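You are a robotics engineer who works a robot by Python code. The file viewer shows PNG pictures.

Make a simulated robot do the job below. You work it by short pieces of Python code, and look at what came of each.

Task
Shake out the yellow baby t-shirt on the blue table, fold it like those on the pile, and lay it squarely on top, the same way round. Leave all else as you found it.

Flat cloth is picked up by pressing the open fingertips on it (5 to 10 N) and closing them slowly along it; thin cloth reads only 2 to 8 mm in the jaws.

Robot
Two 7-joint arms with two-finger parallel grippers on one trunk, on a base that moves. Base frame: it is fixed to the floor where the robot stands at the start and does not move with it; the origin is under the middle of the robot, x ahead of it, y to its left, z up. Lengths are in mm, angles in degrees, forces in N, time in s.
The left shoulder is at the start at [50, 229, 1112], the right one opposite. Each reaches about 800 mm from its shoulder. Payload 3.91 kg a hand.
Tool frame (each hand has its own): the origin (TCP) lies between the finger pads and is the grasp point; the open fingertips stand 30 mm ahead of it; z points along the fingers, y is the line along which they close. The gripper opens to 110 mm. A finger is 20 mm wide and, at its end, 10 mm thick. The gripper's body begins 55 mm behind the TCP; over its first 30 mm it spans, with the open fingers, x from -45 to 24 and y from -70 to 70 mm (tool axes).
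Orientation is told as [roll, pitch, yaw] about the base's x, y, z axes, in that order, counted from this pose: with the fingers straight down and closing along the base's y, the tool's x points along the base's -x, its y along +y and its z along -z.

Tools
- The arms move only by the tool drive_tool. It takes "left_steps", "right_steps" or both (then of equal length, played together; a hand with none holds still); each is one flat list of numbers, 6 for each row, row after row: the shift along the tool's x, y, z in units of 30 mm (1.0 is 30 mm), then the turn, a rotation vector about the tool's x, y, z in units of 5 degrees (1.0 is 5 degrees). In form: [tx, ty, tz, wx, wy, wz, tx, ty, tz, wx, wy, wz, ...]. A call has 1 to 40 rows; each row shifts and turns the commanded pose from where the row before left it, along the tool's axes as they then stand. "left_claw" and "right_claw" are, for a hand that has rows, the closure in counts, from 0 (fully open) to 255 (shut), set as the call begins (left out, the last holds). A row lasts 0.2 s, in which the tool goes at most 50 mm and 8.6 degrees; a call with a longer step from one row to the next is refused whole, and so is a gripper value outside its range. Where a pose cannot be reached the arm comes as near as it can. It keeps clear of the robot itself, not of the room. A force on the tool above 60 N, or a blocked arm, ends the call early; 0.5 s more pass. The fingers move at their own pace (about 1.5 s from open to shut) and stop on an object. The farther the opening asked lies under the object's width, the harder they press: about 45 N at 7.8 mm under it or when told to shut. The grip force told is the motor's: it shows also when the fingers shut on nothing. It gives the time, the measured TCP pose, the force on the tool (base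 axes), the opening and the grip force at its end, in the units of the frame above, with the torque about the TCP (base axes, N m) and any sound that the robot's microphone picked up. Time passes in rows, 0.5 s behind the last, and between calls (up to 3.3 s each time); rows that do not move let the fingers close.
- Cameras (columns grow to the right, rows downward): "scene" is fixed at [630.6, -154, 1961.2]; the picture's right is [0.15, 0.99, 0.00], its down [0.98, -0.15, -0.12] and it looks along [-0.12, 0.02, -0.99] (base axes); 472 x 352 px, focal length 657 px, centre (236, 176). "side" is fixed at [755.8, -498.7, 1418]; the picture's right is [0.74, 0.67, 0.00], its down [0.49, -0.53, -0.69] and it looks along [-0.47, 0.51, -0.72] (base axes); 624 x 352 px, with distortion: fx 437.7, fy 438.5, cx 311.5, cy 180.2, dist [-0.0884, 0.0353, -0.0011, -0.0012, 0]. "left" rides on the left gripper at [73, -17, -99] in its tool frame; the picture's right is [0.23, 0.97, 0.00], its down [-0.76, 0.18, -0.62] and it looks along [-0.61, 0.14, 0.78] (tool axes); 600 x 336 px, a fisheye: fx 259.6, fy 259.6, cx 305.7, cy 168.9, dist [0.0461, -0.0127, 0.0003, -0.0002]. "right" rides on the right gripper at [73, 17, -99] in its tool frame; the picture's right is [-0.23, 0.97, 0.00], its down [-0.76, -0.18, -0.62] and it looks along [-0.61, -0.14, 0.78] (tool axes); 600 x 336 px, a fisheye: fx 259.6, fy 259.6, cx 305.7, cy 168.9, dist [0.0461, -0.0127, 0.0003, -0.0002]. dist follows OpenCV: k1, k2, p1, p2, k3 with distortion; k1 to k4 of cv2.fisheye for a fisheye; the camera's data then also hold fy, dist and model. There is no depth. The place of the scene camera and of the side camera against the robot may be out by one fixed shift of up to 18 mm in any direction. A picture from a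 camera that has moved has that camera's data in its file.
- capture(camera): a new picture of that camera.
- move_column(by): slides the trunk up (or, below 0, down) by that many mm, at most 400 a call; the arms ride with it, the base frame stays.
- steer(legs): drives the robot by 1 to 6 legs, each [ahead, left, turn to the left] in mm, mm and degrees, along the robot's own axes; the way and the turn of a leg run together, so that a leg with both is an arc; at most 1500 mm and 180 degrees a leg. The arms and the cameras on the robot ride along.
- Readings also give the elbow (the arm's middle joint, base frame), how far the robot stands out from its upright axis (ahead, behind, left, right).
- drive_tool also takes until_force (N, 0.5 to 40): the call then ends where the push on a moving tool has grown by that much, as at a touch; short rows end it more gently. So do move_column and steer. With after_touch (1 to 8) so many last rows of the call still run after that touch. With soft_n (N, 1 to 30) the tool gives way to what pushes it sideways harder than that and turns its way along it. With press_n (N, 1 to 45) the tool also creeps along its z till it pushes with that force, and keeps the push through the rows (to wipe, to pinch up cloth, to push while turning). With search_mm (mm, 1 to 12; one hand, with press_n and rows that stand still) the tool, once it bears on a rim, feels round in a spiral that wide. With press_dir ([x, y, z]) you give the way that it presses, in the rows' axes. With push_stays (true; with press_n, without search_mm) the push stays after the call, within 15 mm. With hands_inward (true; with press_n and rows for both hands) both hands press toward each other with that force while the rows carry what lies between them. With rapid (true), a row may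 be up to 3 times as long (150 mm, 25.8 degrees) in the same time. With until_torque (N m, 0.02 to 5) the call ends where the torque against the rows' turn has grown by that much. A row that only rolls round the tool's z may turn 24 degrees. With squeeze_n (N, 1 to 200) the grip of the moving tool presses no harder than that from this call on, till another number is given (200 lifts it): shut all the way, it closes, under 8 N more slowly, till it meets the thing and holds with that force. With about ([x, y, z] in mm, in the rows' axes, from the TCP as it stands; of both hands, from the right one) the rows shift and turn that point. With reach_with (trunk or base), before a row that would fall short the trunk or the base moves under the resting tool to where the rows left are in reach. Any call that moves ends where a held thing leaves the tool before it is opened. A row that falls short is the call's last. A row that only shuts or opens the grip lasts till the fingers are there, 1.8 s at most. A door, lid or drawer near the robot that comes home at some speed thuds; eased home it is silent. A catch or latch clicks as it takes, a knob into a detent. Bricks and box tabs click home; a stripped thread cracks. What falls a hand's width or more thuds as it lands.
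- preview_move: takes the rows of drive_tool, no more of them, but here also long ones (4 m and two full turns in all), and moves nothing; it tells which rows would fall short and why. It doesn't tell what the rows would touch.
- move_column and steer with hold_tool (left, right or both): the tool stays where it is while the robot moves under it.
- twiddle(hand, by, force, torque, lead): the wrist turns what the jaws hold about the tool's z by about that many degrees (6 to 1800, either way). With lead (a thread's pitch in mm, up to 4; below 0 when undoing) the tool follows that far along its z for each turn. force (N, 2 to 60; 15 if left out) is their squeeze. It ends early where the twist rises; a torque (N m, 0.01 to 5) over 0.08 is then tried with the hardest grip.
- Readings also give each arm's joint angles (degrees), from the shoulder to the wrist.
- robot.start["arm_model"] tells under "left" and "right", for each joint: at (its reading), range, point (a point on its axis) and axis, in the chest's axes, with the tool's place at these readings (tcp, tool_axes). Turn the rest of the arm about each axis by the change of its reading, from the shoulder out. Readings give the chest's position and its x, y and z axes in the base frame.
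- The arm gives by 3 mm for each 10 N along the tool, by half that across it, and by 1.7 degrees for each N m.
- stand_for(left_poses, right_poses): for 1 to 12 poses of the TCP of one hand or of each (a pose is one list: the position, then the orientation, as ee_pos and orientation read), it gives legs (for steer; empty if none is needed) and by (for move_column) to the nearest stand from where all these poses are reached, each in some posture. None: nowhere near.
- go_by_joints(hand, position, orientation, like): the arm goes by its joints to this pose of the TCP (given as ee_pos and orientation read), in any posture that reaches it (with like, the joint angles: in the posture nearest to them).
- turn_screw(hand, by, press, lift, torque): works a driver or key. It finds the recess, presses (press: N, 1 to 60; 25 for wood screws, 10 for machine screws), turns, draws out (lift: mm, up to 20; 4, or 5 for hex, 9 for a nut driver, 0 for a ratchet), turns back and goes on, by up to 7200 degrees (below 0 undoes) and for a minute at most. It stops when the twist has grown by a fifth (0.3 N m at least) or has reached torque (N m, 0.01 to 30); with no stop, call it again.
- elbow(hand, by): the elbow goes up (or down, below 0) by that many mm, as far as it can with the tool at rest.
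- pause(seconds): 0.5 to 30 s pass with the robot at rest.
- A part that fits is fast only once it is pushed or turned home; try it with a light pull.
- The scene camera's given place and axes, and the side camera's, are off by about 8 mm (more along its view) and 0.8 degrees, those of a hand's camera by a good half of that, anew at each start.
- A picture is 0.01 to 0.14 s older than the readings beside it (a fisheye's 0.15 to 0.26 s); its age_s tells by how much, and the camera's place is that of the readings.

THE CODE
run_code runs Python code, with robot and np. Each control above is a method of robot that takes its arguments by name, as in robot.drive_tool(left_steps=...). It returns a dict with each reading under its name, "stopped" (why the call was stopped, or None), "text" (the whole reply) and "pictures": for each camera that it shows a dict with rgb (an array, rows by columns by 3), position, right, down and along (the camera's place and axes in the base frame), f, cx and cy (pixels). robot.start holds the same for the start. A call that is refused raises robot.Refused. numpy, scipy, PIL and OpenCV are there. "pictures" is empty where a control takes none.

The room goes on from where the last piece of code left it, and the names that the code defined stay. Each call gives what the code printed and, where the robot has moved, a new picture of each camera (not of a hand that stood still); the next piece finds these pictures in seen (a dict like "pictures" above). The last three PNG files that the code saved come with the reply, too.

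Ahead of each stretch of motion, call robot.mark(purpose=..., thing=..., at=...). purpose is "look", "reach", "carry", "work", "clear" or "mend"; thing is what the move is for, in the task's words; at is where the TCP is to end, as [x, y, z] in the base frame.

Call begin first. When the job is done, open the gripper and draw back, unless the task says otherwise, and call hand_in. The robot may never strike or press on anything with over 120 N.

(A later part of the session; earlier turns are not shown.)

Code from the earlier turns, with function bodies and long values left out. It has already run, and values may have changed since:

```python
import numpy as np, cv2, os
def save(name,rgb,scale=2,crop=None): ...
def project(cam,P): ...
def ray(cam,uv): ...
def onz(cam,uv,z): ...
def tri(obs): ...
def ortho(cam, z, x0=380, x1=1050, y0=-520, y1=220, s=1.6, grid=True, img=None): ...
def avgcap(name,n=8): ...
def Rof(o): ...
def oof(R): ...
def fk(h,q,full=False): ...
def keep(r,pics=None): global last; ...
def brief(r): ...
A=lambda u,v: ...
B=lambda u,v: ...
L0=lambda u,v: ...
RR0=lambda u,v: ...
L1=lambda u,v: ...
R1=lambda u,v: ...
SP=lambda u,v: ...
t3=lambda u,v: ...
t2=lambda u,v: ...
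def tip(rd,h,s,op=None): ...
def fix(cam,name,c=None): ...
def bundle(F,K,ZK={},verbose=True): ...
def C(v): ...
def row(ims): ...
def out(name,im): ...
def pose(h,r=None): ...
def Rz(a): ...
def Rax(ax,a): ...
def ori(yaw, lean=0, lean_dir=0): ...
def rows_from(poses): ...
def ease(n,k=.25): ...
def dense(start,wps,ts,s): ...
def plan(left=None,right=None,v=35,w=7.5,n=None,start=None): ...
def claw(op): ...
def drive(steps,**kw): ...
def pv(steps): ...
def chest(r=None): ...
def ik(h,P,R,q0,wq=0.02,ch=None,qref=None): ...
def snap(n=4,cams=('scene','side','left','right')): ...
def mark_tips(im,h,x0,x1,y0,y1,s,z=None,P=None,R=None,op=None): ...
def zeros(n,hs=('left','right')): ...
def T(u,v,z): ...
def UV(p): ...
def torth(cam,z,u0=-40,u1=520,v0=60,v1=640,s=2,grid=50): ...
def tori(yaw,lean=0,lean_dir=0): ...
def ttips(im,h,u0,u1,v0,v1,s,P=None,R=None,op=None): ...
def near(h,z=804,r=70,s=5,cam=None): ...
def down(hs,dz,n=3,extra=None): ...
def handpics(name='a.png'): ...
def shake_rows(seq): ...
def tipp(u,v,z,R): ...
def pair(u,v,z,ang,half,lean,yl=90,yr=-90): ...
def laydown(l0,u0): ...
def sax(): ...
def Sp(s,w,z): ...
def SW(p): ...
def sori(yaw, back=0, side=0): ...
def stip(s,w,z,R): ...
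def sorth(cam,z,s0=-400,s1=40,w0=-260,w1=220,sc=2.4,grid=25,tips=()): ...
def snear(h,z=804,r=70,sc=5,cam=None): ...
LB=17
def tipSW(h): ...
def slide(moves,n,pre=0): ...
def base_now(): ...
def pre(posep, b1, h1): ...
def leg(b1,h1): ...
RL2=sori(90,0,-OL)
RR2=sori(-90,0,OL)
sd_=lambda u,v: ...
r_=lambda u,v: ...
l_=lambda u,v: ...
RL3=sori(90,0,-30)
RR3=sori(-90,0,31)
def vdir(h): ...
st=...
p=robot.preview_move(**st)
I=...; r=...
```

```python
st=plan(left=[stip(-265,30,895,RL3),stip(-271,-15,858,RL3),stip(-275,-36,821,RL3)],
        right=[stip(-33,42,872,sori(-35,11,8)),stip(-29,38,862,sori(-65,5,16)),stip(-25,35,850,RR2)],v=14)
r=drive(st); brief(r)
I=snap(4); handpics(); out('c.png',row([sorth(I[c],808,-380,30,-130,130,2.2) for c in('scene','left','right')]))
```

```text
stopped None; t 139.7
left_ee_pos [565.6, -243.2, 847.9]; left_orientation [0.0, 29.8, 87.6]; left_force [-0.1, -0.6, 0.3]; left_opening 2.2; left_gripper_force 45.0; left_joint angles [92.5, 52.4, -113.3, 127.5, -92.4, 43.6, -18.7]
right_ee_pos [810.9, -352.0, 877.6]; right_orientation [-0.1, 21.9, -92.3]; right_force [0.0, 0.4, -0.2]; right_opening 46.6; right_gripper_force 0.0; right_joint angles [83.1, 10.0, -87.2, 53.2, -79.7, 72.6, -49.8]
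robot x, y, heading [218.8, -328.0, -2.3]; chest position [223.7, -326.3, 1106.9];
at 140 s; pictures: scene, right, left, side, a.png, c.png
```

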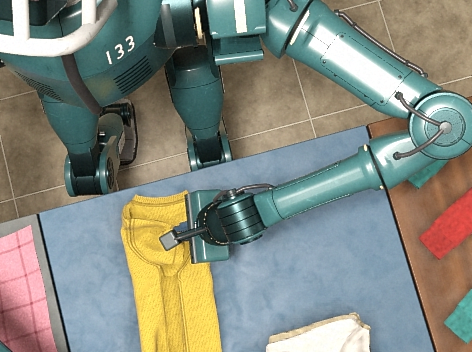

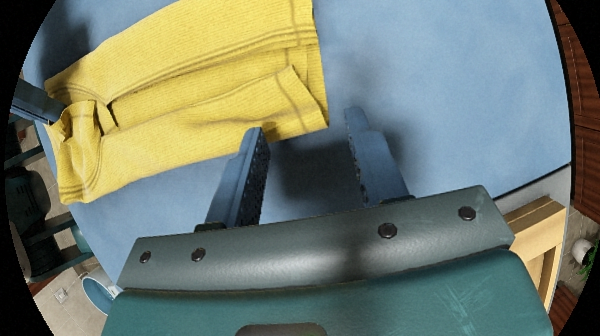

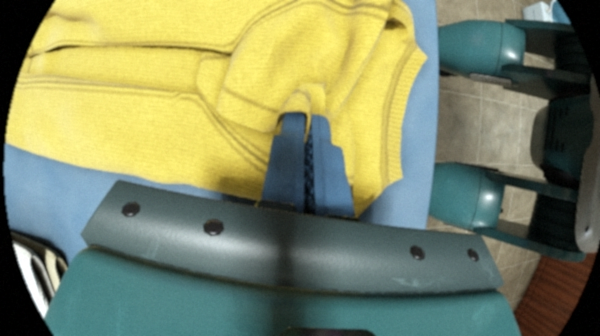

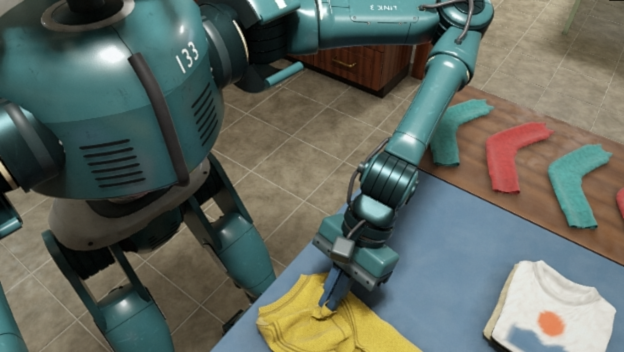

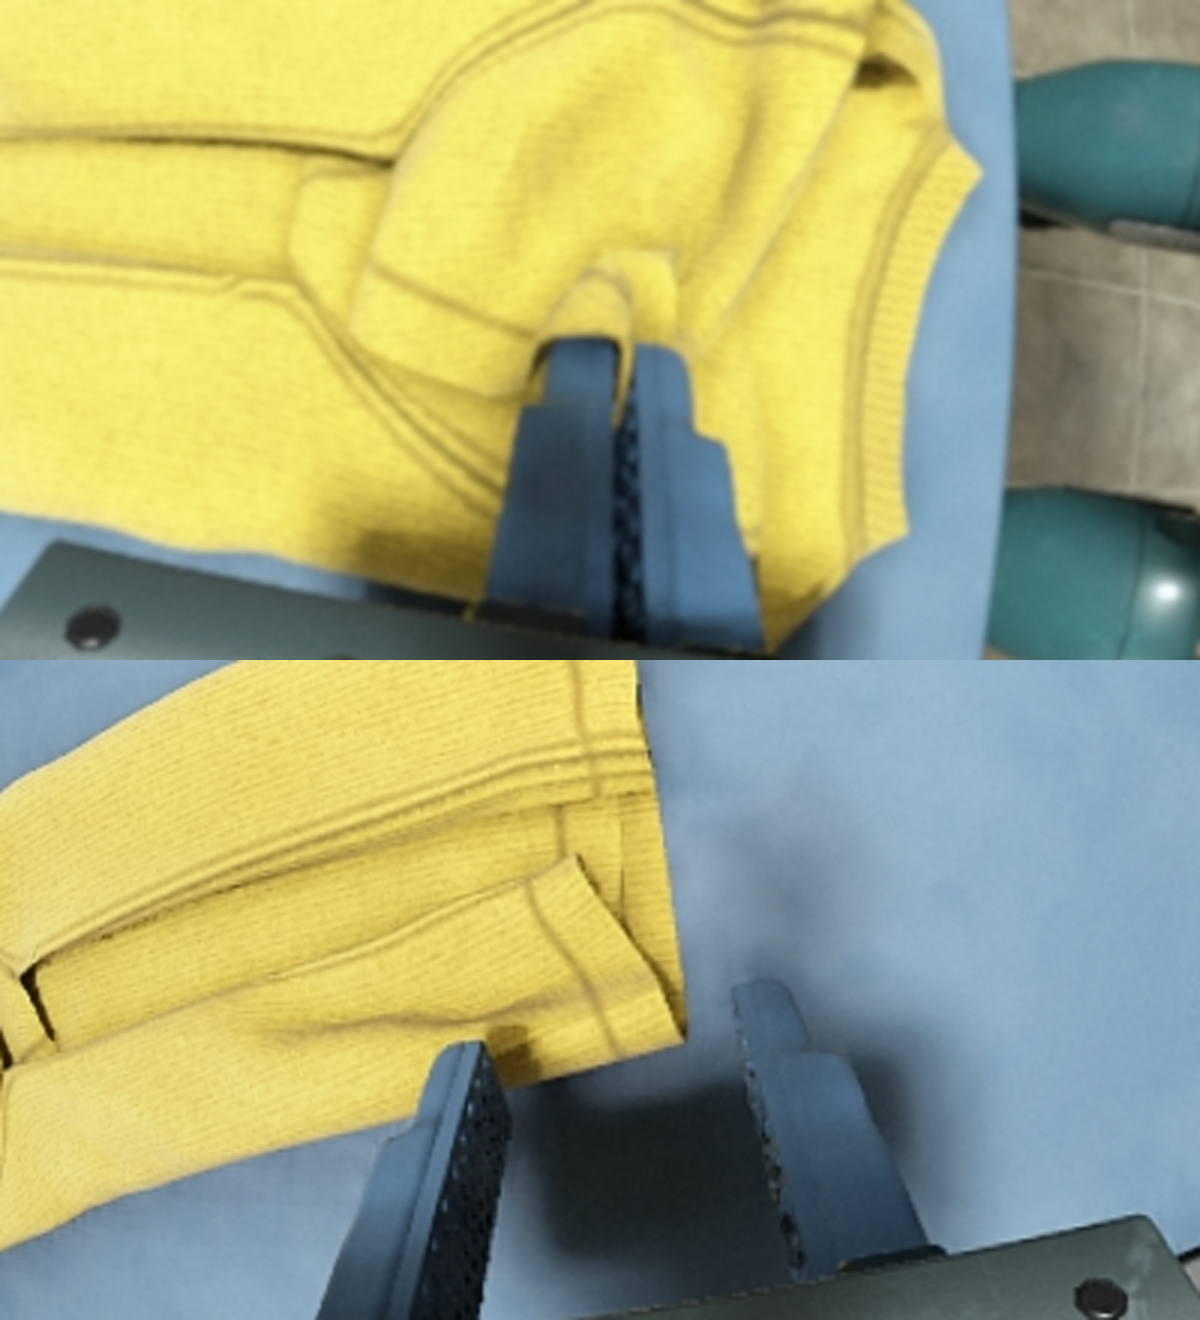

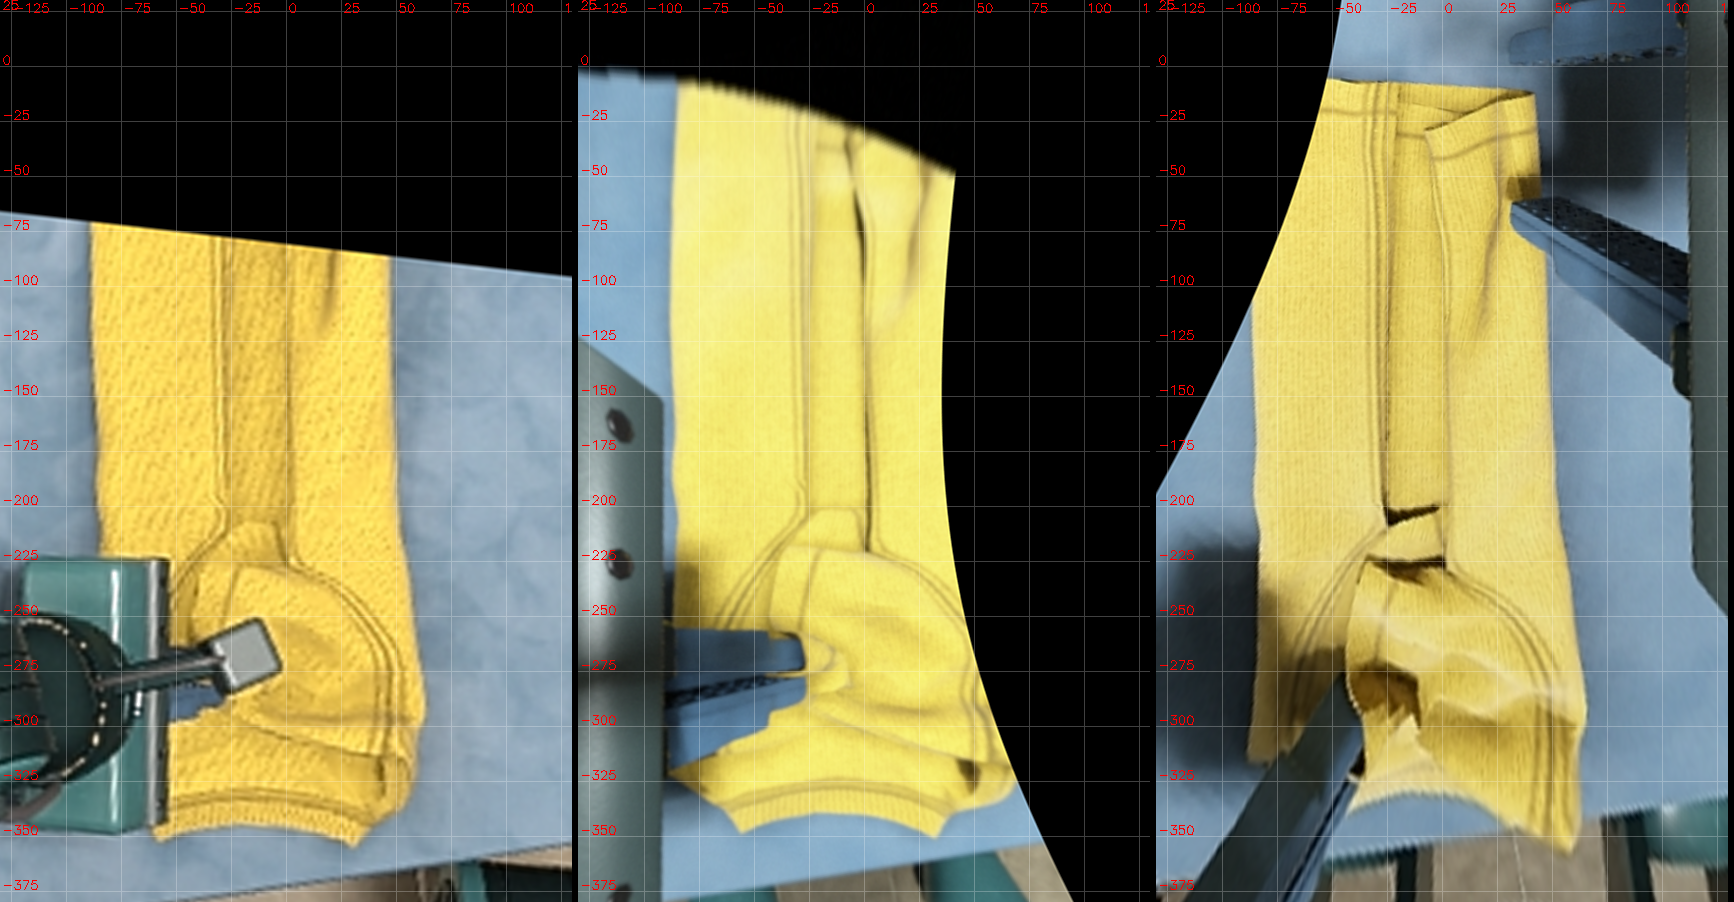

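```python
st=plan(left=[stip(-272,-41,818,RL3)],n=3); r=drive(st)
robot.mark(purpose='reach',thing='yellow baby t-shirt, hem',at=stip(-15,-68,805,RL2)[0].round().tolist())
a=plan(left=[stip(-272,-66,824,RL3),stip(-255,-78,860,RL3),stip(-130,-75,872,sori(90,0,-26)),stip(-15,-68,838,RL2)],
       right=[stip(-25,34,850,RR2),stip(-25,33,849,RR2),stip(-24,30,845,RR2),stip(-23,26,838,RR2)],v=28)
st={k:[0.]*12+v for k,v in a.items()}; pv(st)
r=drive(st,left_claw=claw(22)); brief(r)
I=snap(4); out('a.png',row([snear('left',807),snear('right',807)])); out('c.png',sorth(I['scene'],809,-380,-60,-150,130,3.5)); save('b.png',I['side']['rgb'],9,(250,265,410,352))
```

```text
16 rows: every row is in reach
stopped None; t 149.1
left_ee_pos [826.3, -227.4, 865.9]; left_orientation [0.1, 22.6, 87.3]; left_force [-0.4, -0.1, 0.5]; left_opening 22.2; left_gripper_force 0.1; left_joint angles [89.0, 24.3, -102.4, 57.5, -63.2, 67.7, -63.8]
right_ee_pos [814.4, -342.8, 866.2]; right_orientation [-0.1, 21.9, -92.7]; right_force [-0.2, 0.3, -0.1]; right_opening 46.6; right_gripper_force 0.0; right_joint angles [82.1, 7.7, -87.5, 50.2, -80.1, 71.6, -50.4]
robot x, y, heading [218.8, -328.0, -2.3]; chest position [223.7, -326.3, 1106.4];
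at 149 s; pictures: scene, right, left, side, a.png, c.png, b.png
```

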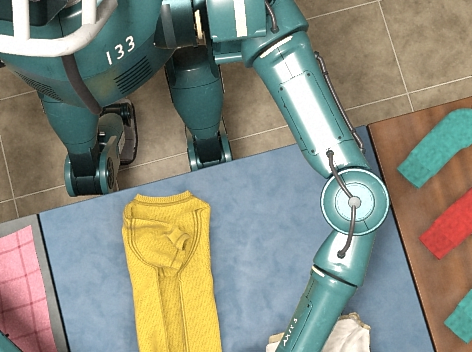

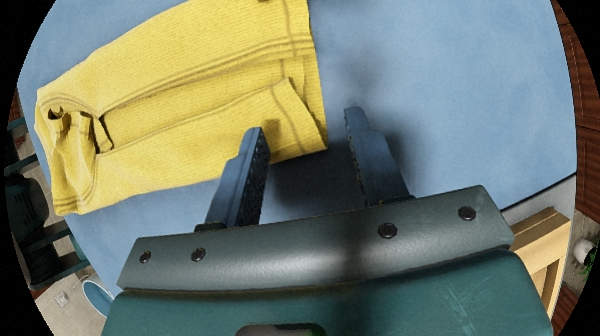

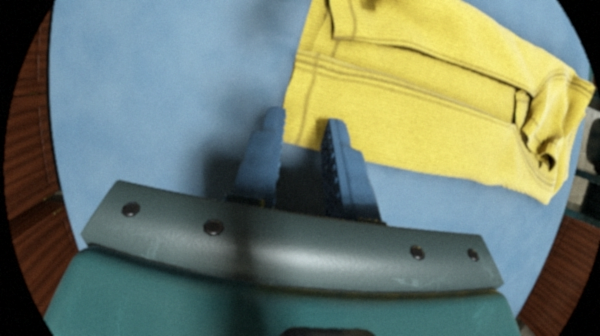

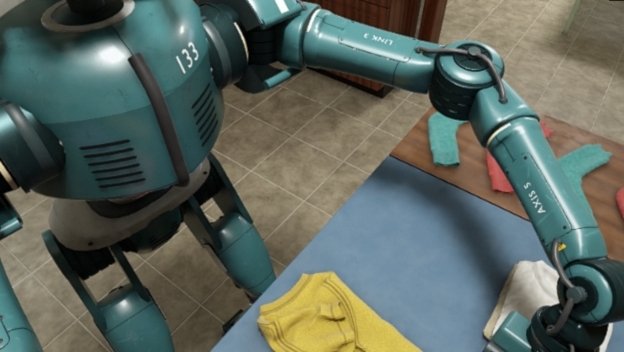

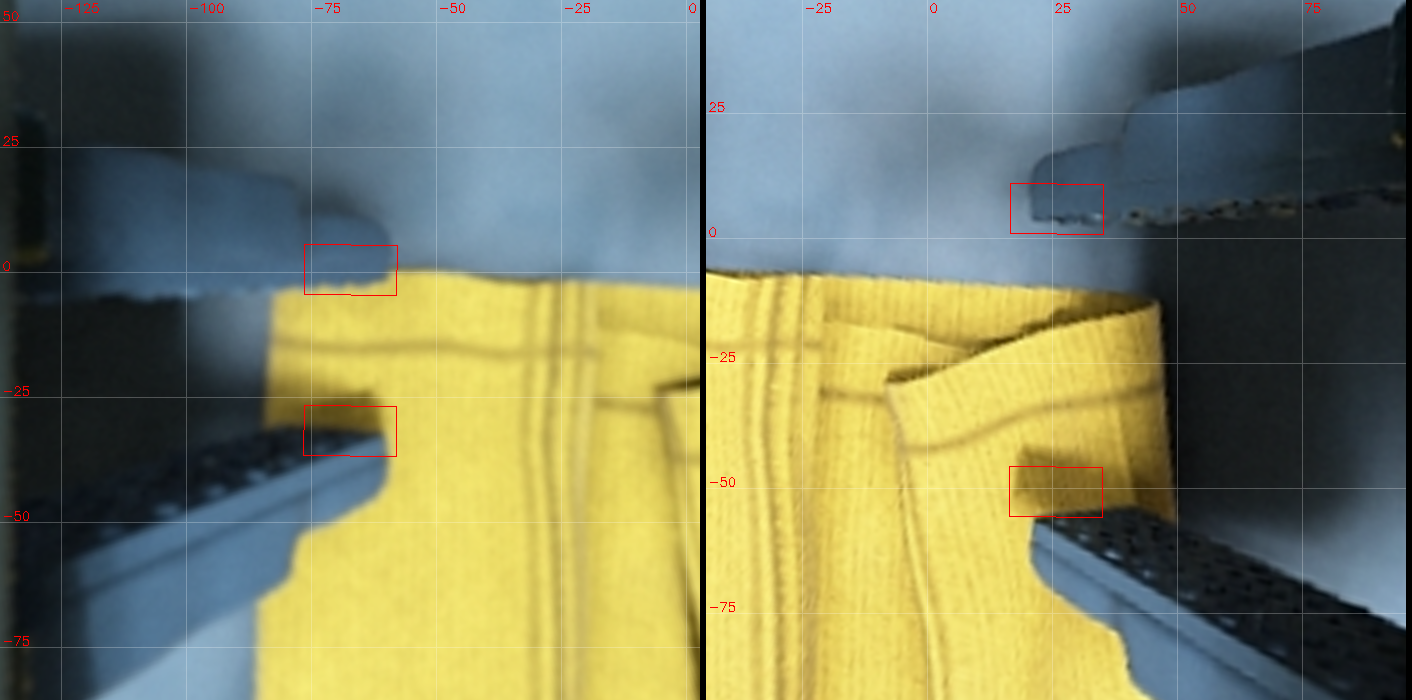

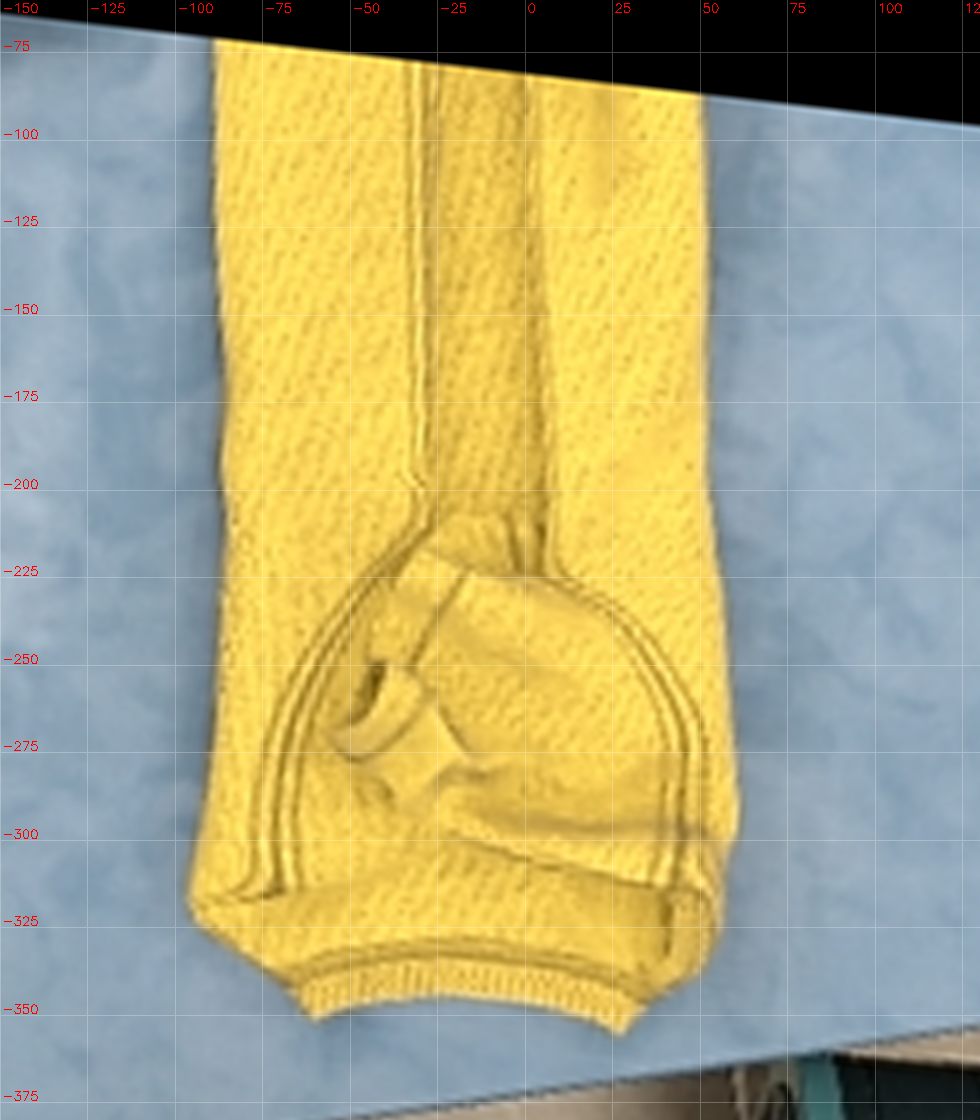

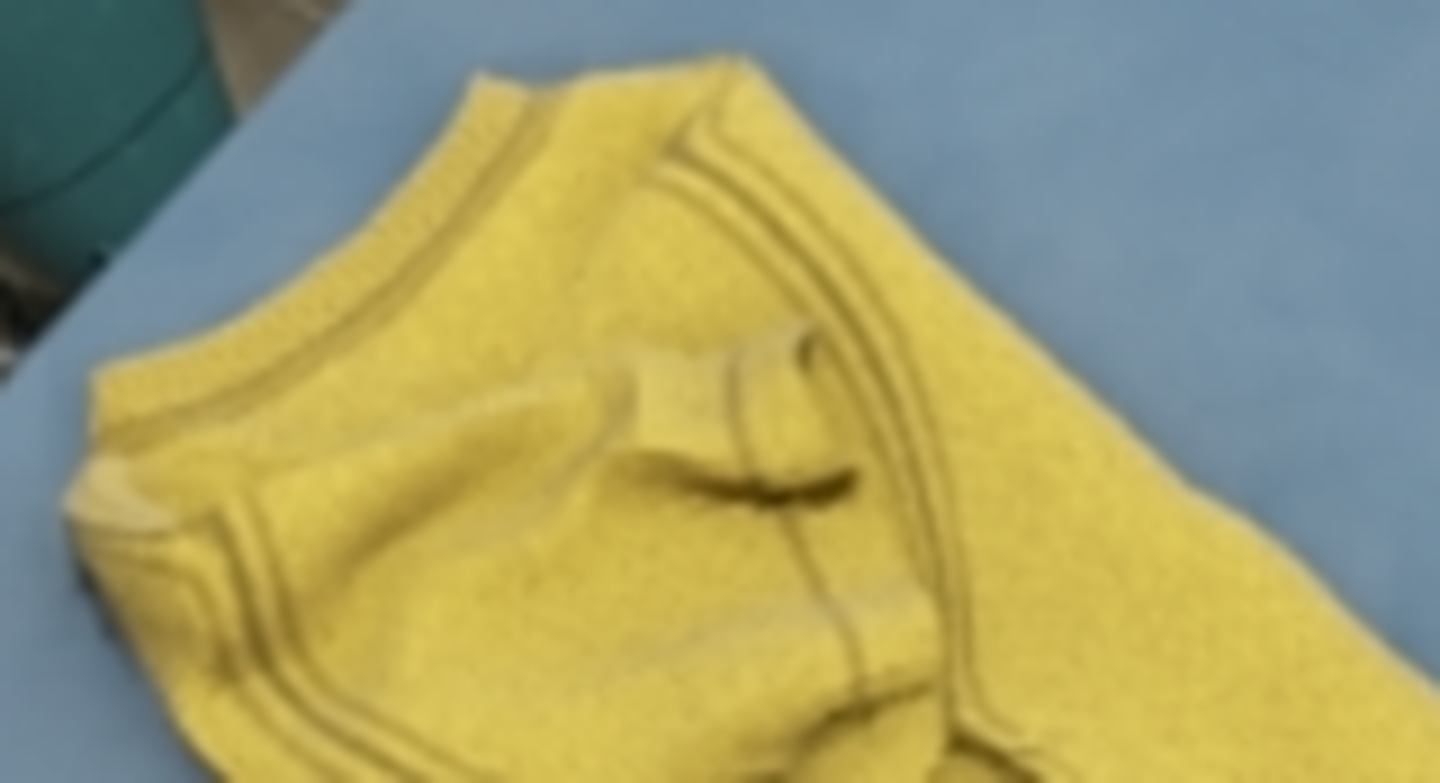

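```python
brief(last)
```

```text
stopped None; t 149.1
left_ee_pos [826.3, -227.4, 865.9]; left_orientation [0.1, 22.6, 87.3]; left_force [-0.4, -0.1, 0.5]; left_opening 22.2; left_gripper_force 0.1; left_joint angles [89.0, 24.3, -102.4, 57.5, -63.2, 67.7, -63.8]
right_ee_pos [814.4, -342.8, 866.2]; right_orientation [-0.1, 21.9, -92.7]; right_force [-0.2, 0.3, -0.1]; right_opening 46.6; right_gripper_force 0.0; right_joint angles [82.1, 7.7, -87.5, 50.2, -80.1, 71.6, -50.4]
robot x, y, heading [218.8, -328.0, -2.3]; chest position [223.7, -326.3, 1106.4];
at 149 s; pictures: none, as the robot has not moved
```

```python
I=snap(4)
out('a.png',row([sorth(I['scene'],806,-400,40,-160,120,2.2),sorth(I['side'],806,-400,40,-160,120,2.2)]))
out('b.png',row([snear('left',806),snear('right',806)]))
out('c.png',cv2.resize(I['side']['rgb'],None,fx=2,fy=2,interpolation=cv2.INTER_CUBIC))
print(tipSW('left'),tipSW('right'))
```

```text
[-15.5 -67.3 838.2] [-22.2  25.8 838.4]
at 149 s; pictures: a.png, b.png, c.png
```

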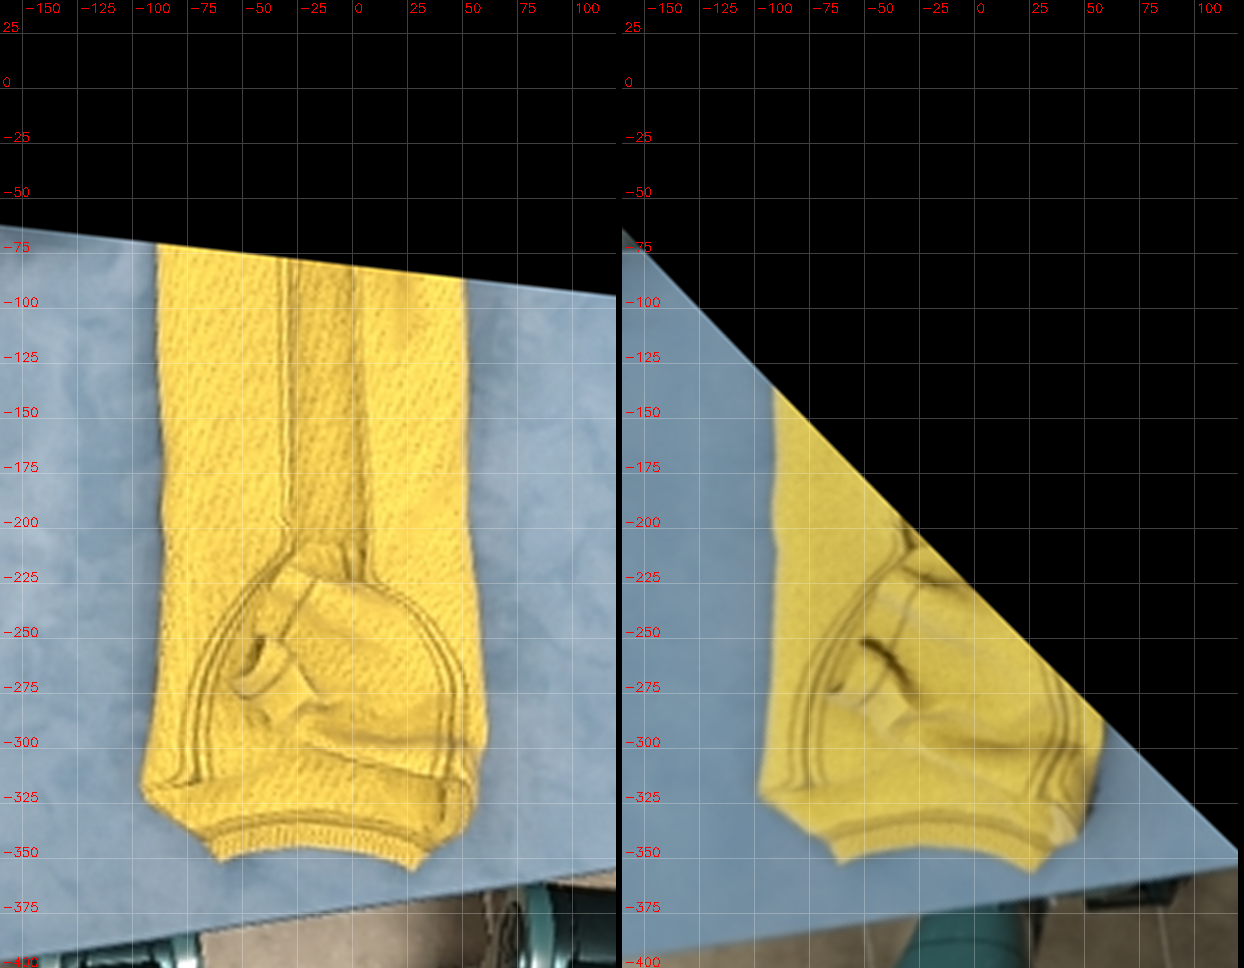

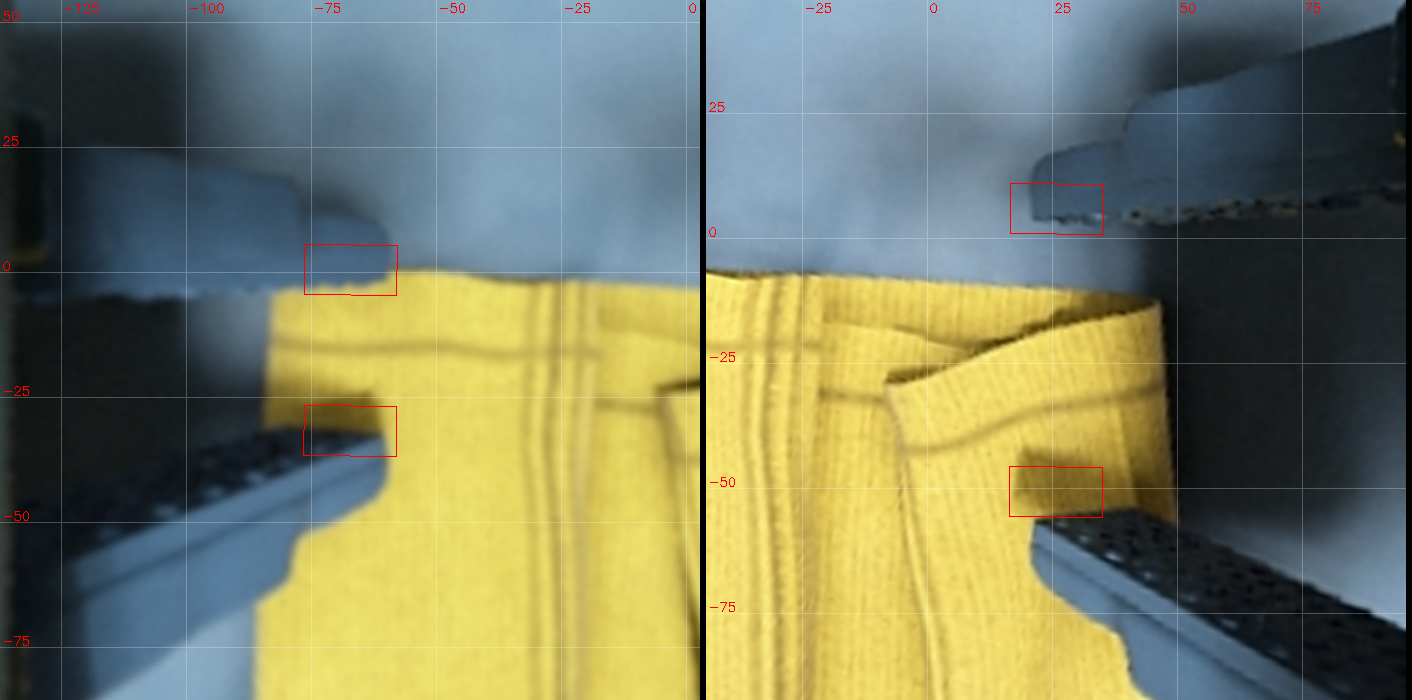

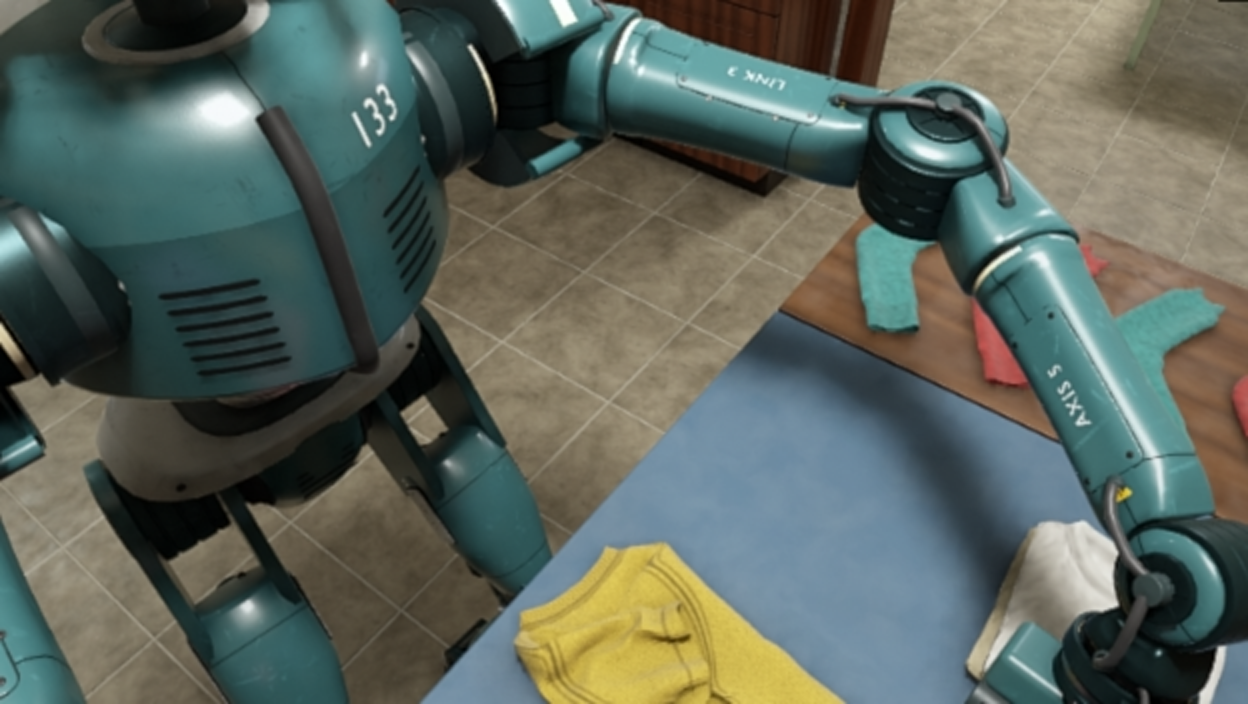

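```python
robot.mark(purpose='reach',thing='hem of the yellow baby t-shirt',at=[float(x) for x in stip(-11,-67,803,RL2)[0]])
st=plan(left=[stip(-12,-67,824,RL2),stip(-11,-67,809,RL2)],right=[stip(-24,26,824,RR2),stip(-25,26,809,RR2)],n=4)
r=drive(st,left_claw=claw(42),right_claw=claw(46)); brief(r)
r=drive(zeros(5),press_n=7); brief(r); print(tipSW('left'),tipSW('right'))
I=snap(2)
out('b.png',row([snear('left',806),snear('right',806)]))
```

```text
stopped None; t 150.4
left_ee_pos [831.2, -227.7, 837.1]; left_orientation [0.0, 21.8, 87.5]; left_force [0.1, -0.7, 0.4]; left_opening 42.2; left_gripper_force 0.0; left_joint angles [86.1, 22.3, -102.8, 53.9, -64.1, 66.1, -65.4]
right_ee_pos [810.9, -343.3, 836.9]; right_orientation [-0.1, 21.9, -92.8]; right_force [0.1, 0.4, 0.1]; right_opening 46.6; right_gripper_force 0.1; right_joint angles [79.4, 7.7, -88.3, 49.9, -81.1, 69.1, -51.2]
robot x, y, heading [218.8, -328.0, -2.3]; chest position [223.6, -326.3, 1106.5]; 
stopped None; t 151.5
left_ee_pos [831.6, -230.0, 834.5]; left_orientation [0.0, 21.9, 87.6]; left_force [0.4, 0.0, 6.7]; left_opening 42.2; left_gripper_force 0.1; left_joint angles [85.6, 21.7, -102.7, 53.0, -64.1, 65.9, -65.7]
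right_ee_pos [811.8, -341.5, 834.5]; right_orientation [-0.3, 22.0, -92.9]; right_force [-0.3, -1.1, 6.8]; right_opening 46.6; right_gripper_force 0.7; right_joint angles [79.1, 6.9, -88.3, 48.5, -80.9, 69.1, -51.8]
robot x, y, heading [218.8, -328.0, -2.3]; chest position [222.7, -326.4, 1106.5]; 
[ -9.9 -65.3 806.7] [-25.   24.5 806.7]
at 152 s; pictures: scene, right, left, side, b.png
```

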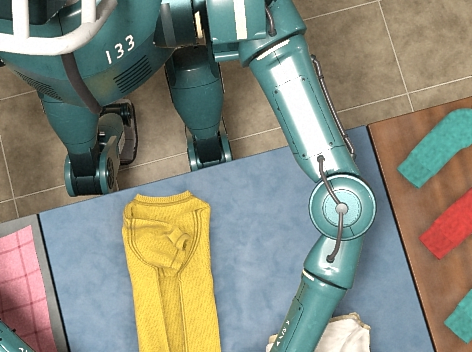

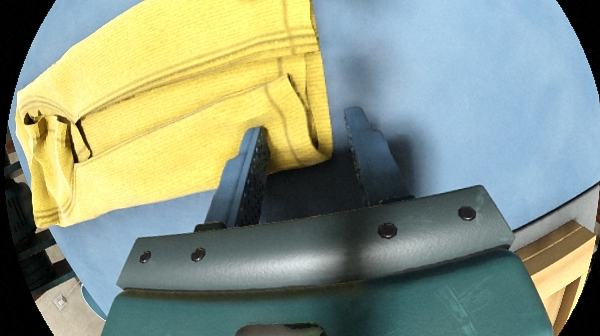

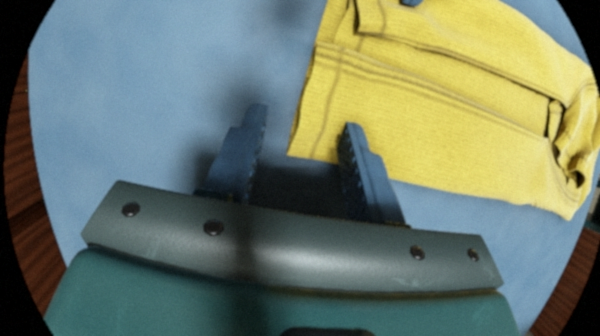

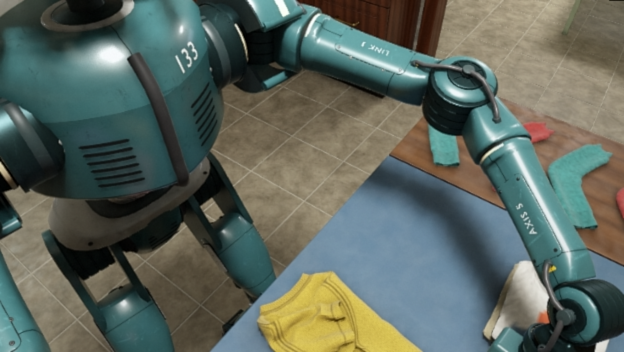

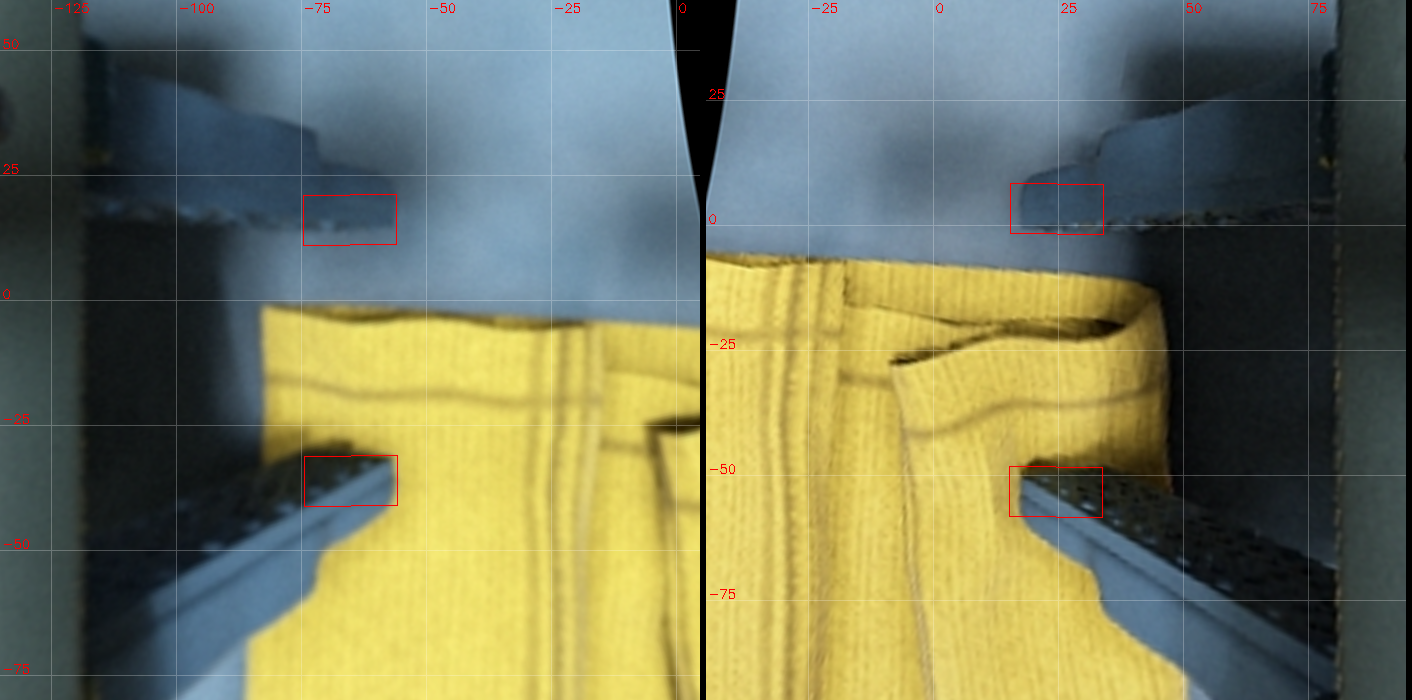

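```python
r=drive(zeros(4),press_n=7,left_claw=255,right_claw=255); brief(r); print(tipSW('left'),tipSW('right'))
I=snap(3)
out('a.png',row([sorth(I['scene'],806,-400,40,-160,120,2.2),sorth(I['side'],806,-400,40,-160,120,2.2)]))
out('b.png',row([snear('left',806),snear('right',806)]))
handpics('c.png')
```

```text
stopped None; t 153.1
left_ee_pos [831.3, -230.7, 834.3]; left_orientation [-0.2, 21.8, 87.6]; left_force [-0.9, 0.8, 8.2]; left_opening 2.6; left_gripper_force 44.7; left_joint angles [85.6, 21.6, -102.7, 53.1, -64.2, 65.8, -65.5]
right_ee_pos [811.0, -340.9, 834.7]; right_orientation [-0.2, 22.2, -92.5]; right_force [-1.3, 0.8, 6.7]; right_opening 4.1; right_gripper_force 45.0; right_joint angles [79.0, 6.9, -88.1, 48.5, -80.8, 69.0, -52.3]
robot x, y, heading [218.8, -328.0, -2.3]; chest position [222.4, -326.0, 1106.8]; 
[-10.1 -64.6 806.4] [-25.8  23.9 806.9]
at 153 s; pictures: scene, right, left, side, a.png, b.png, c.png
```

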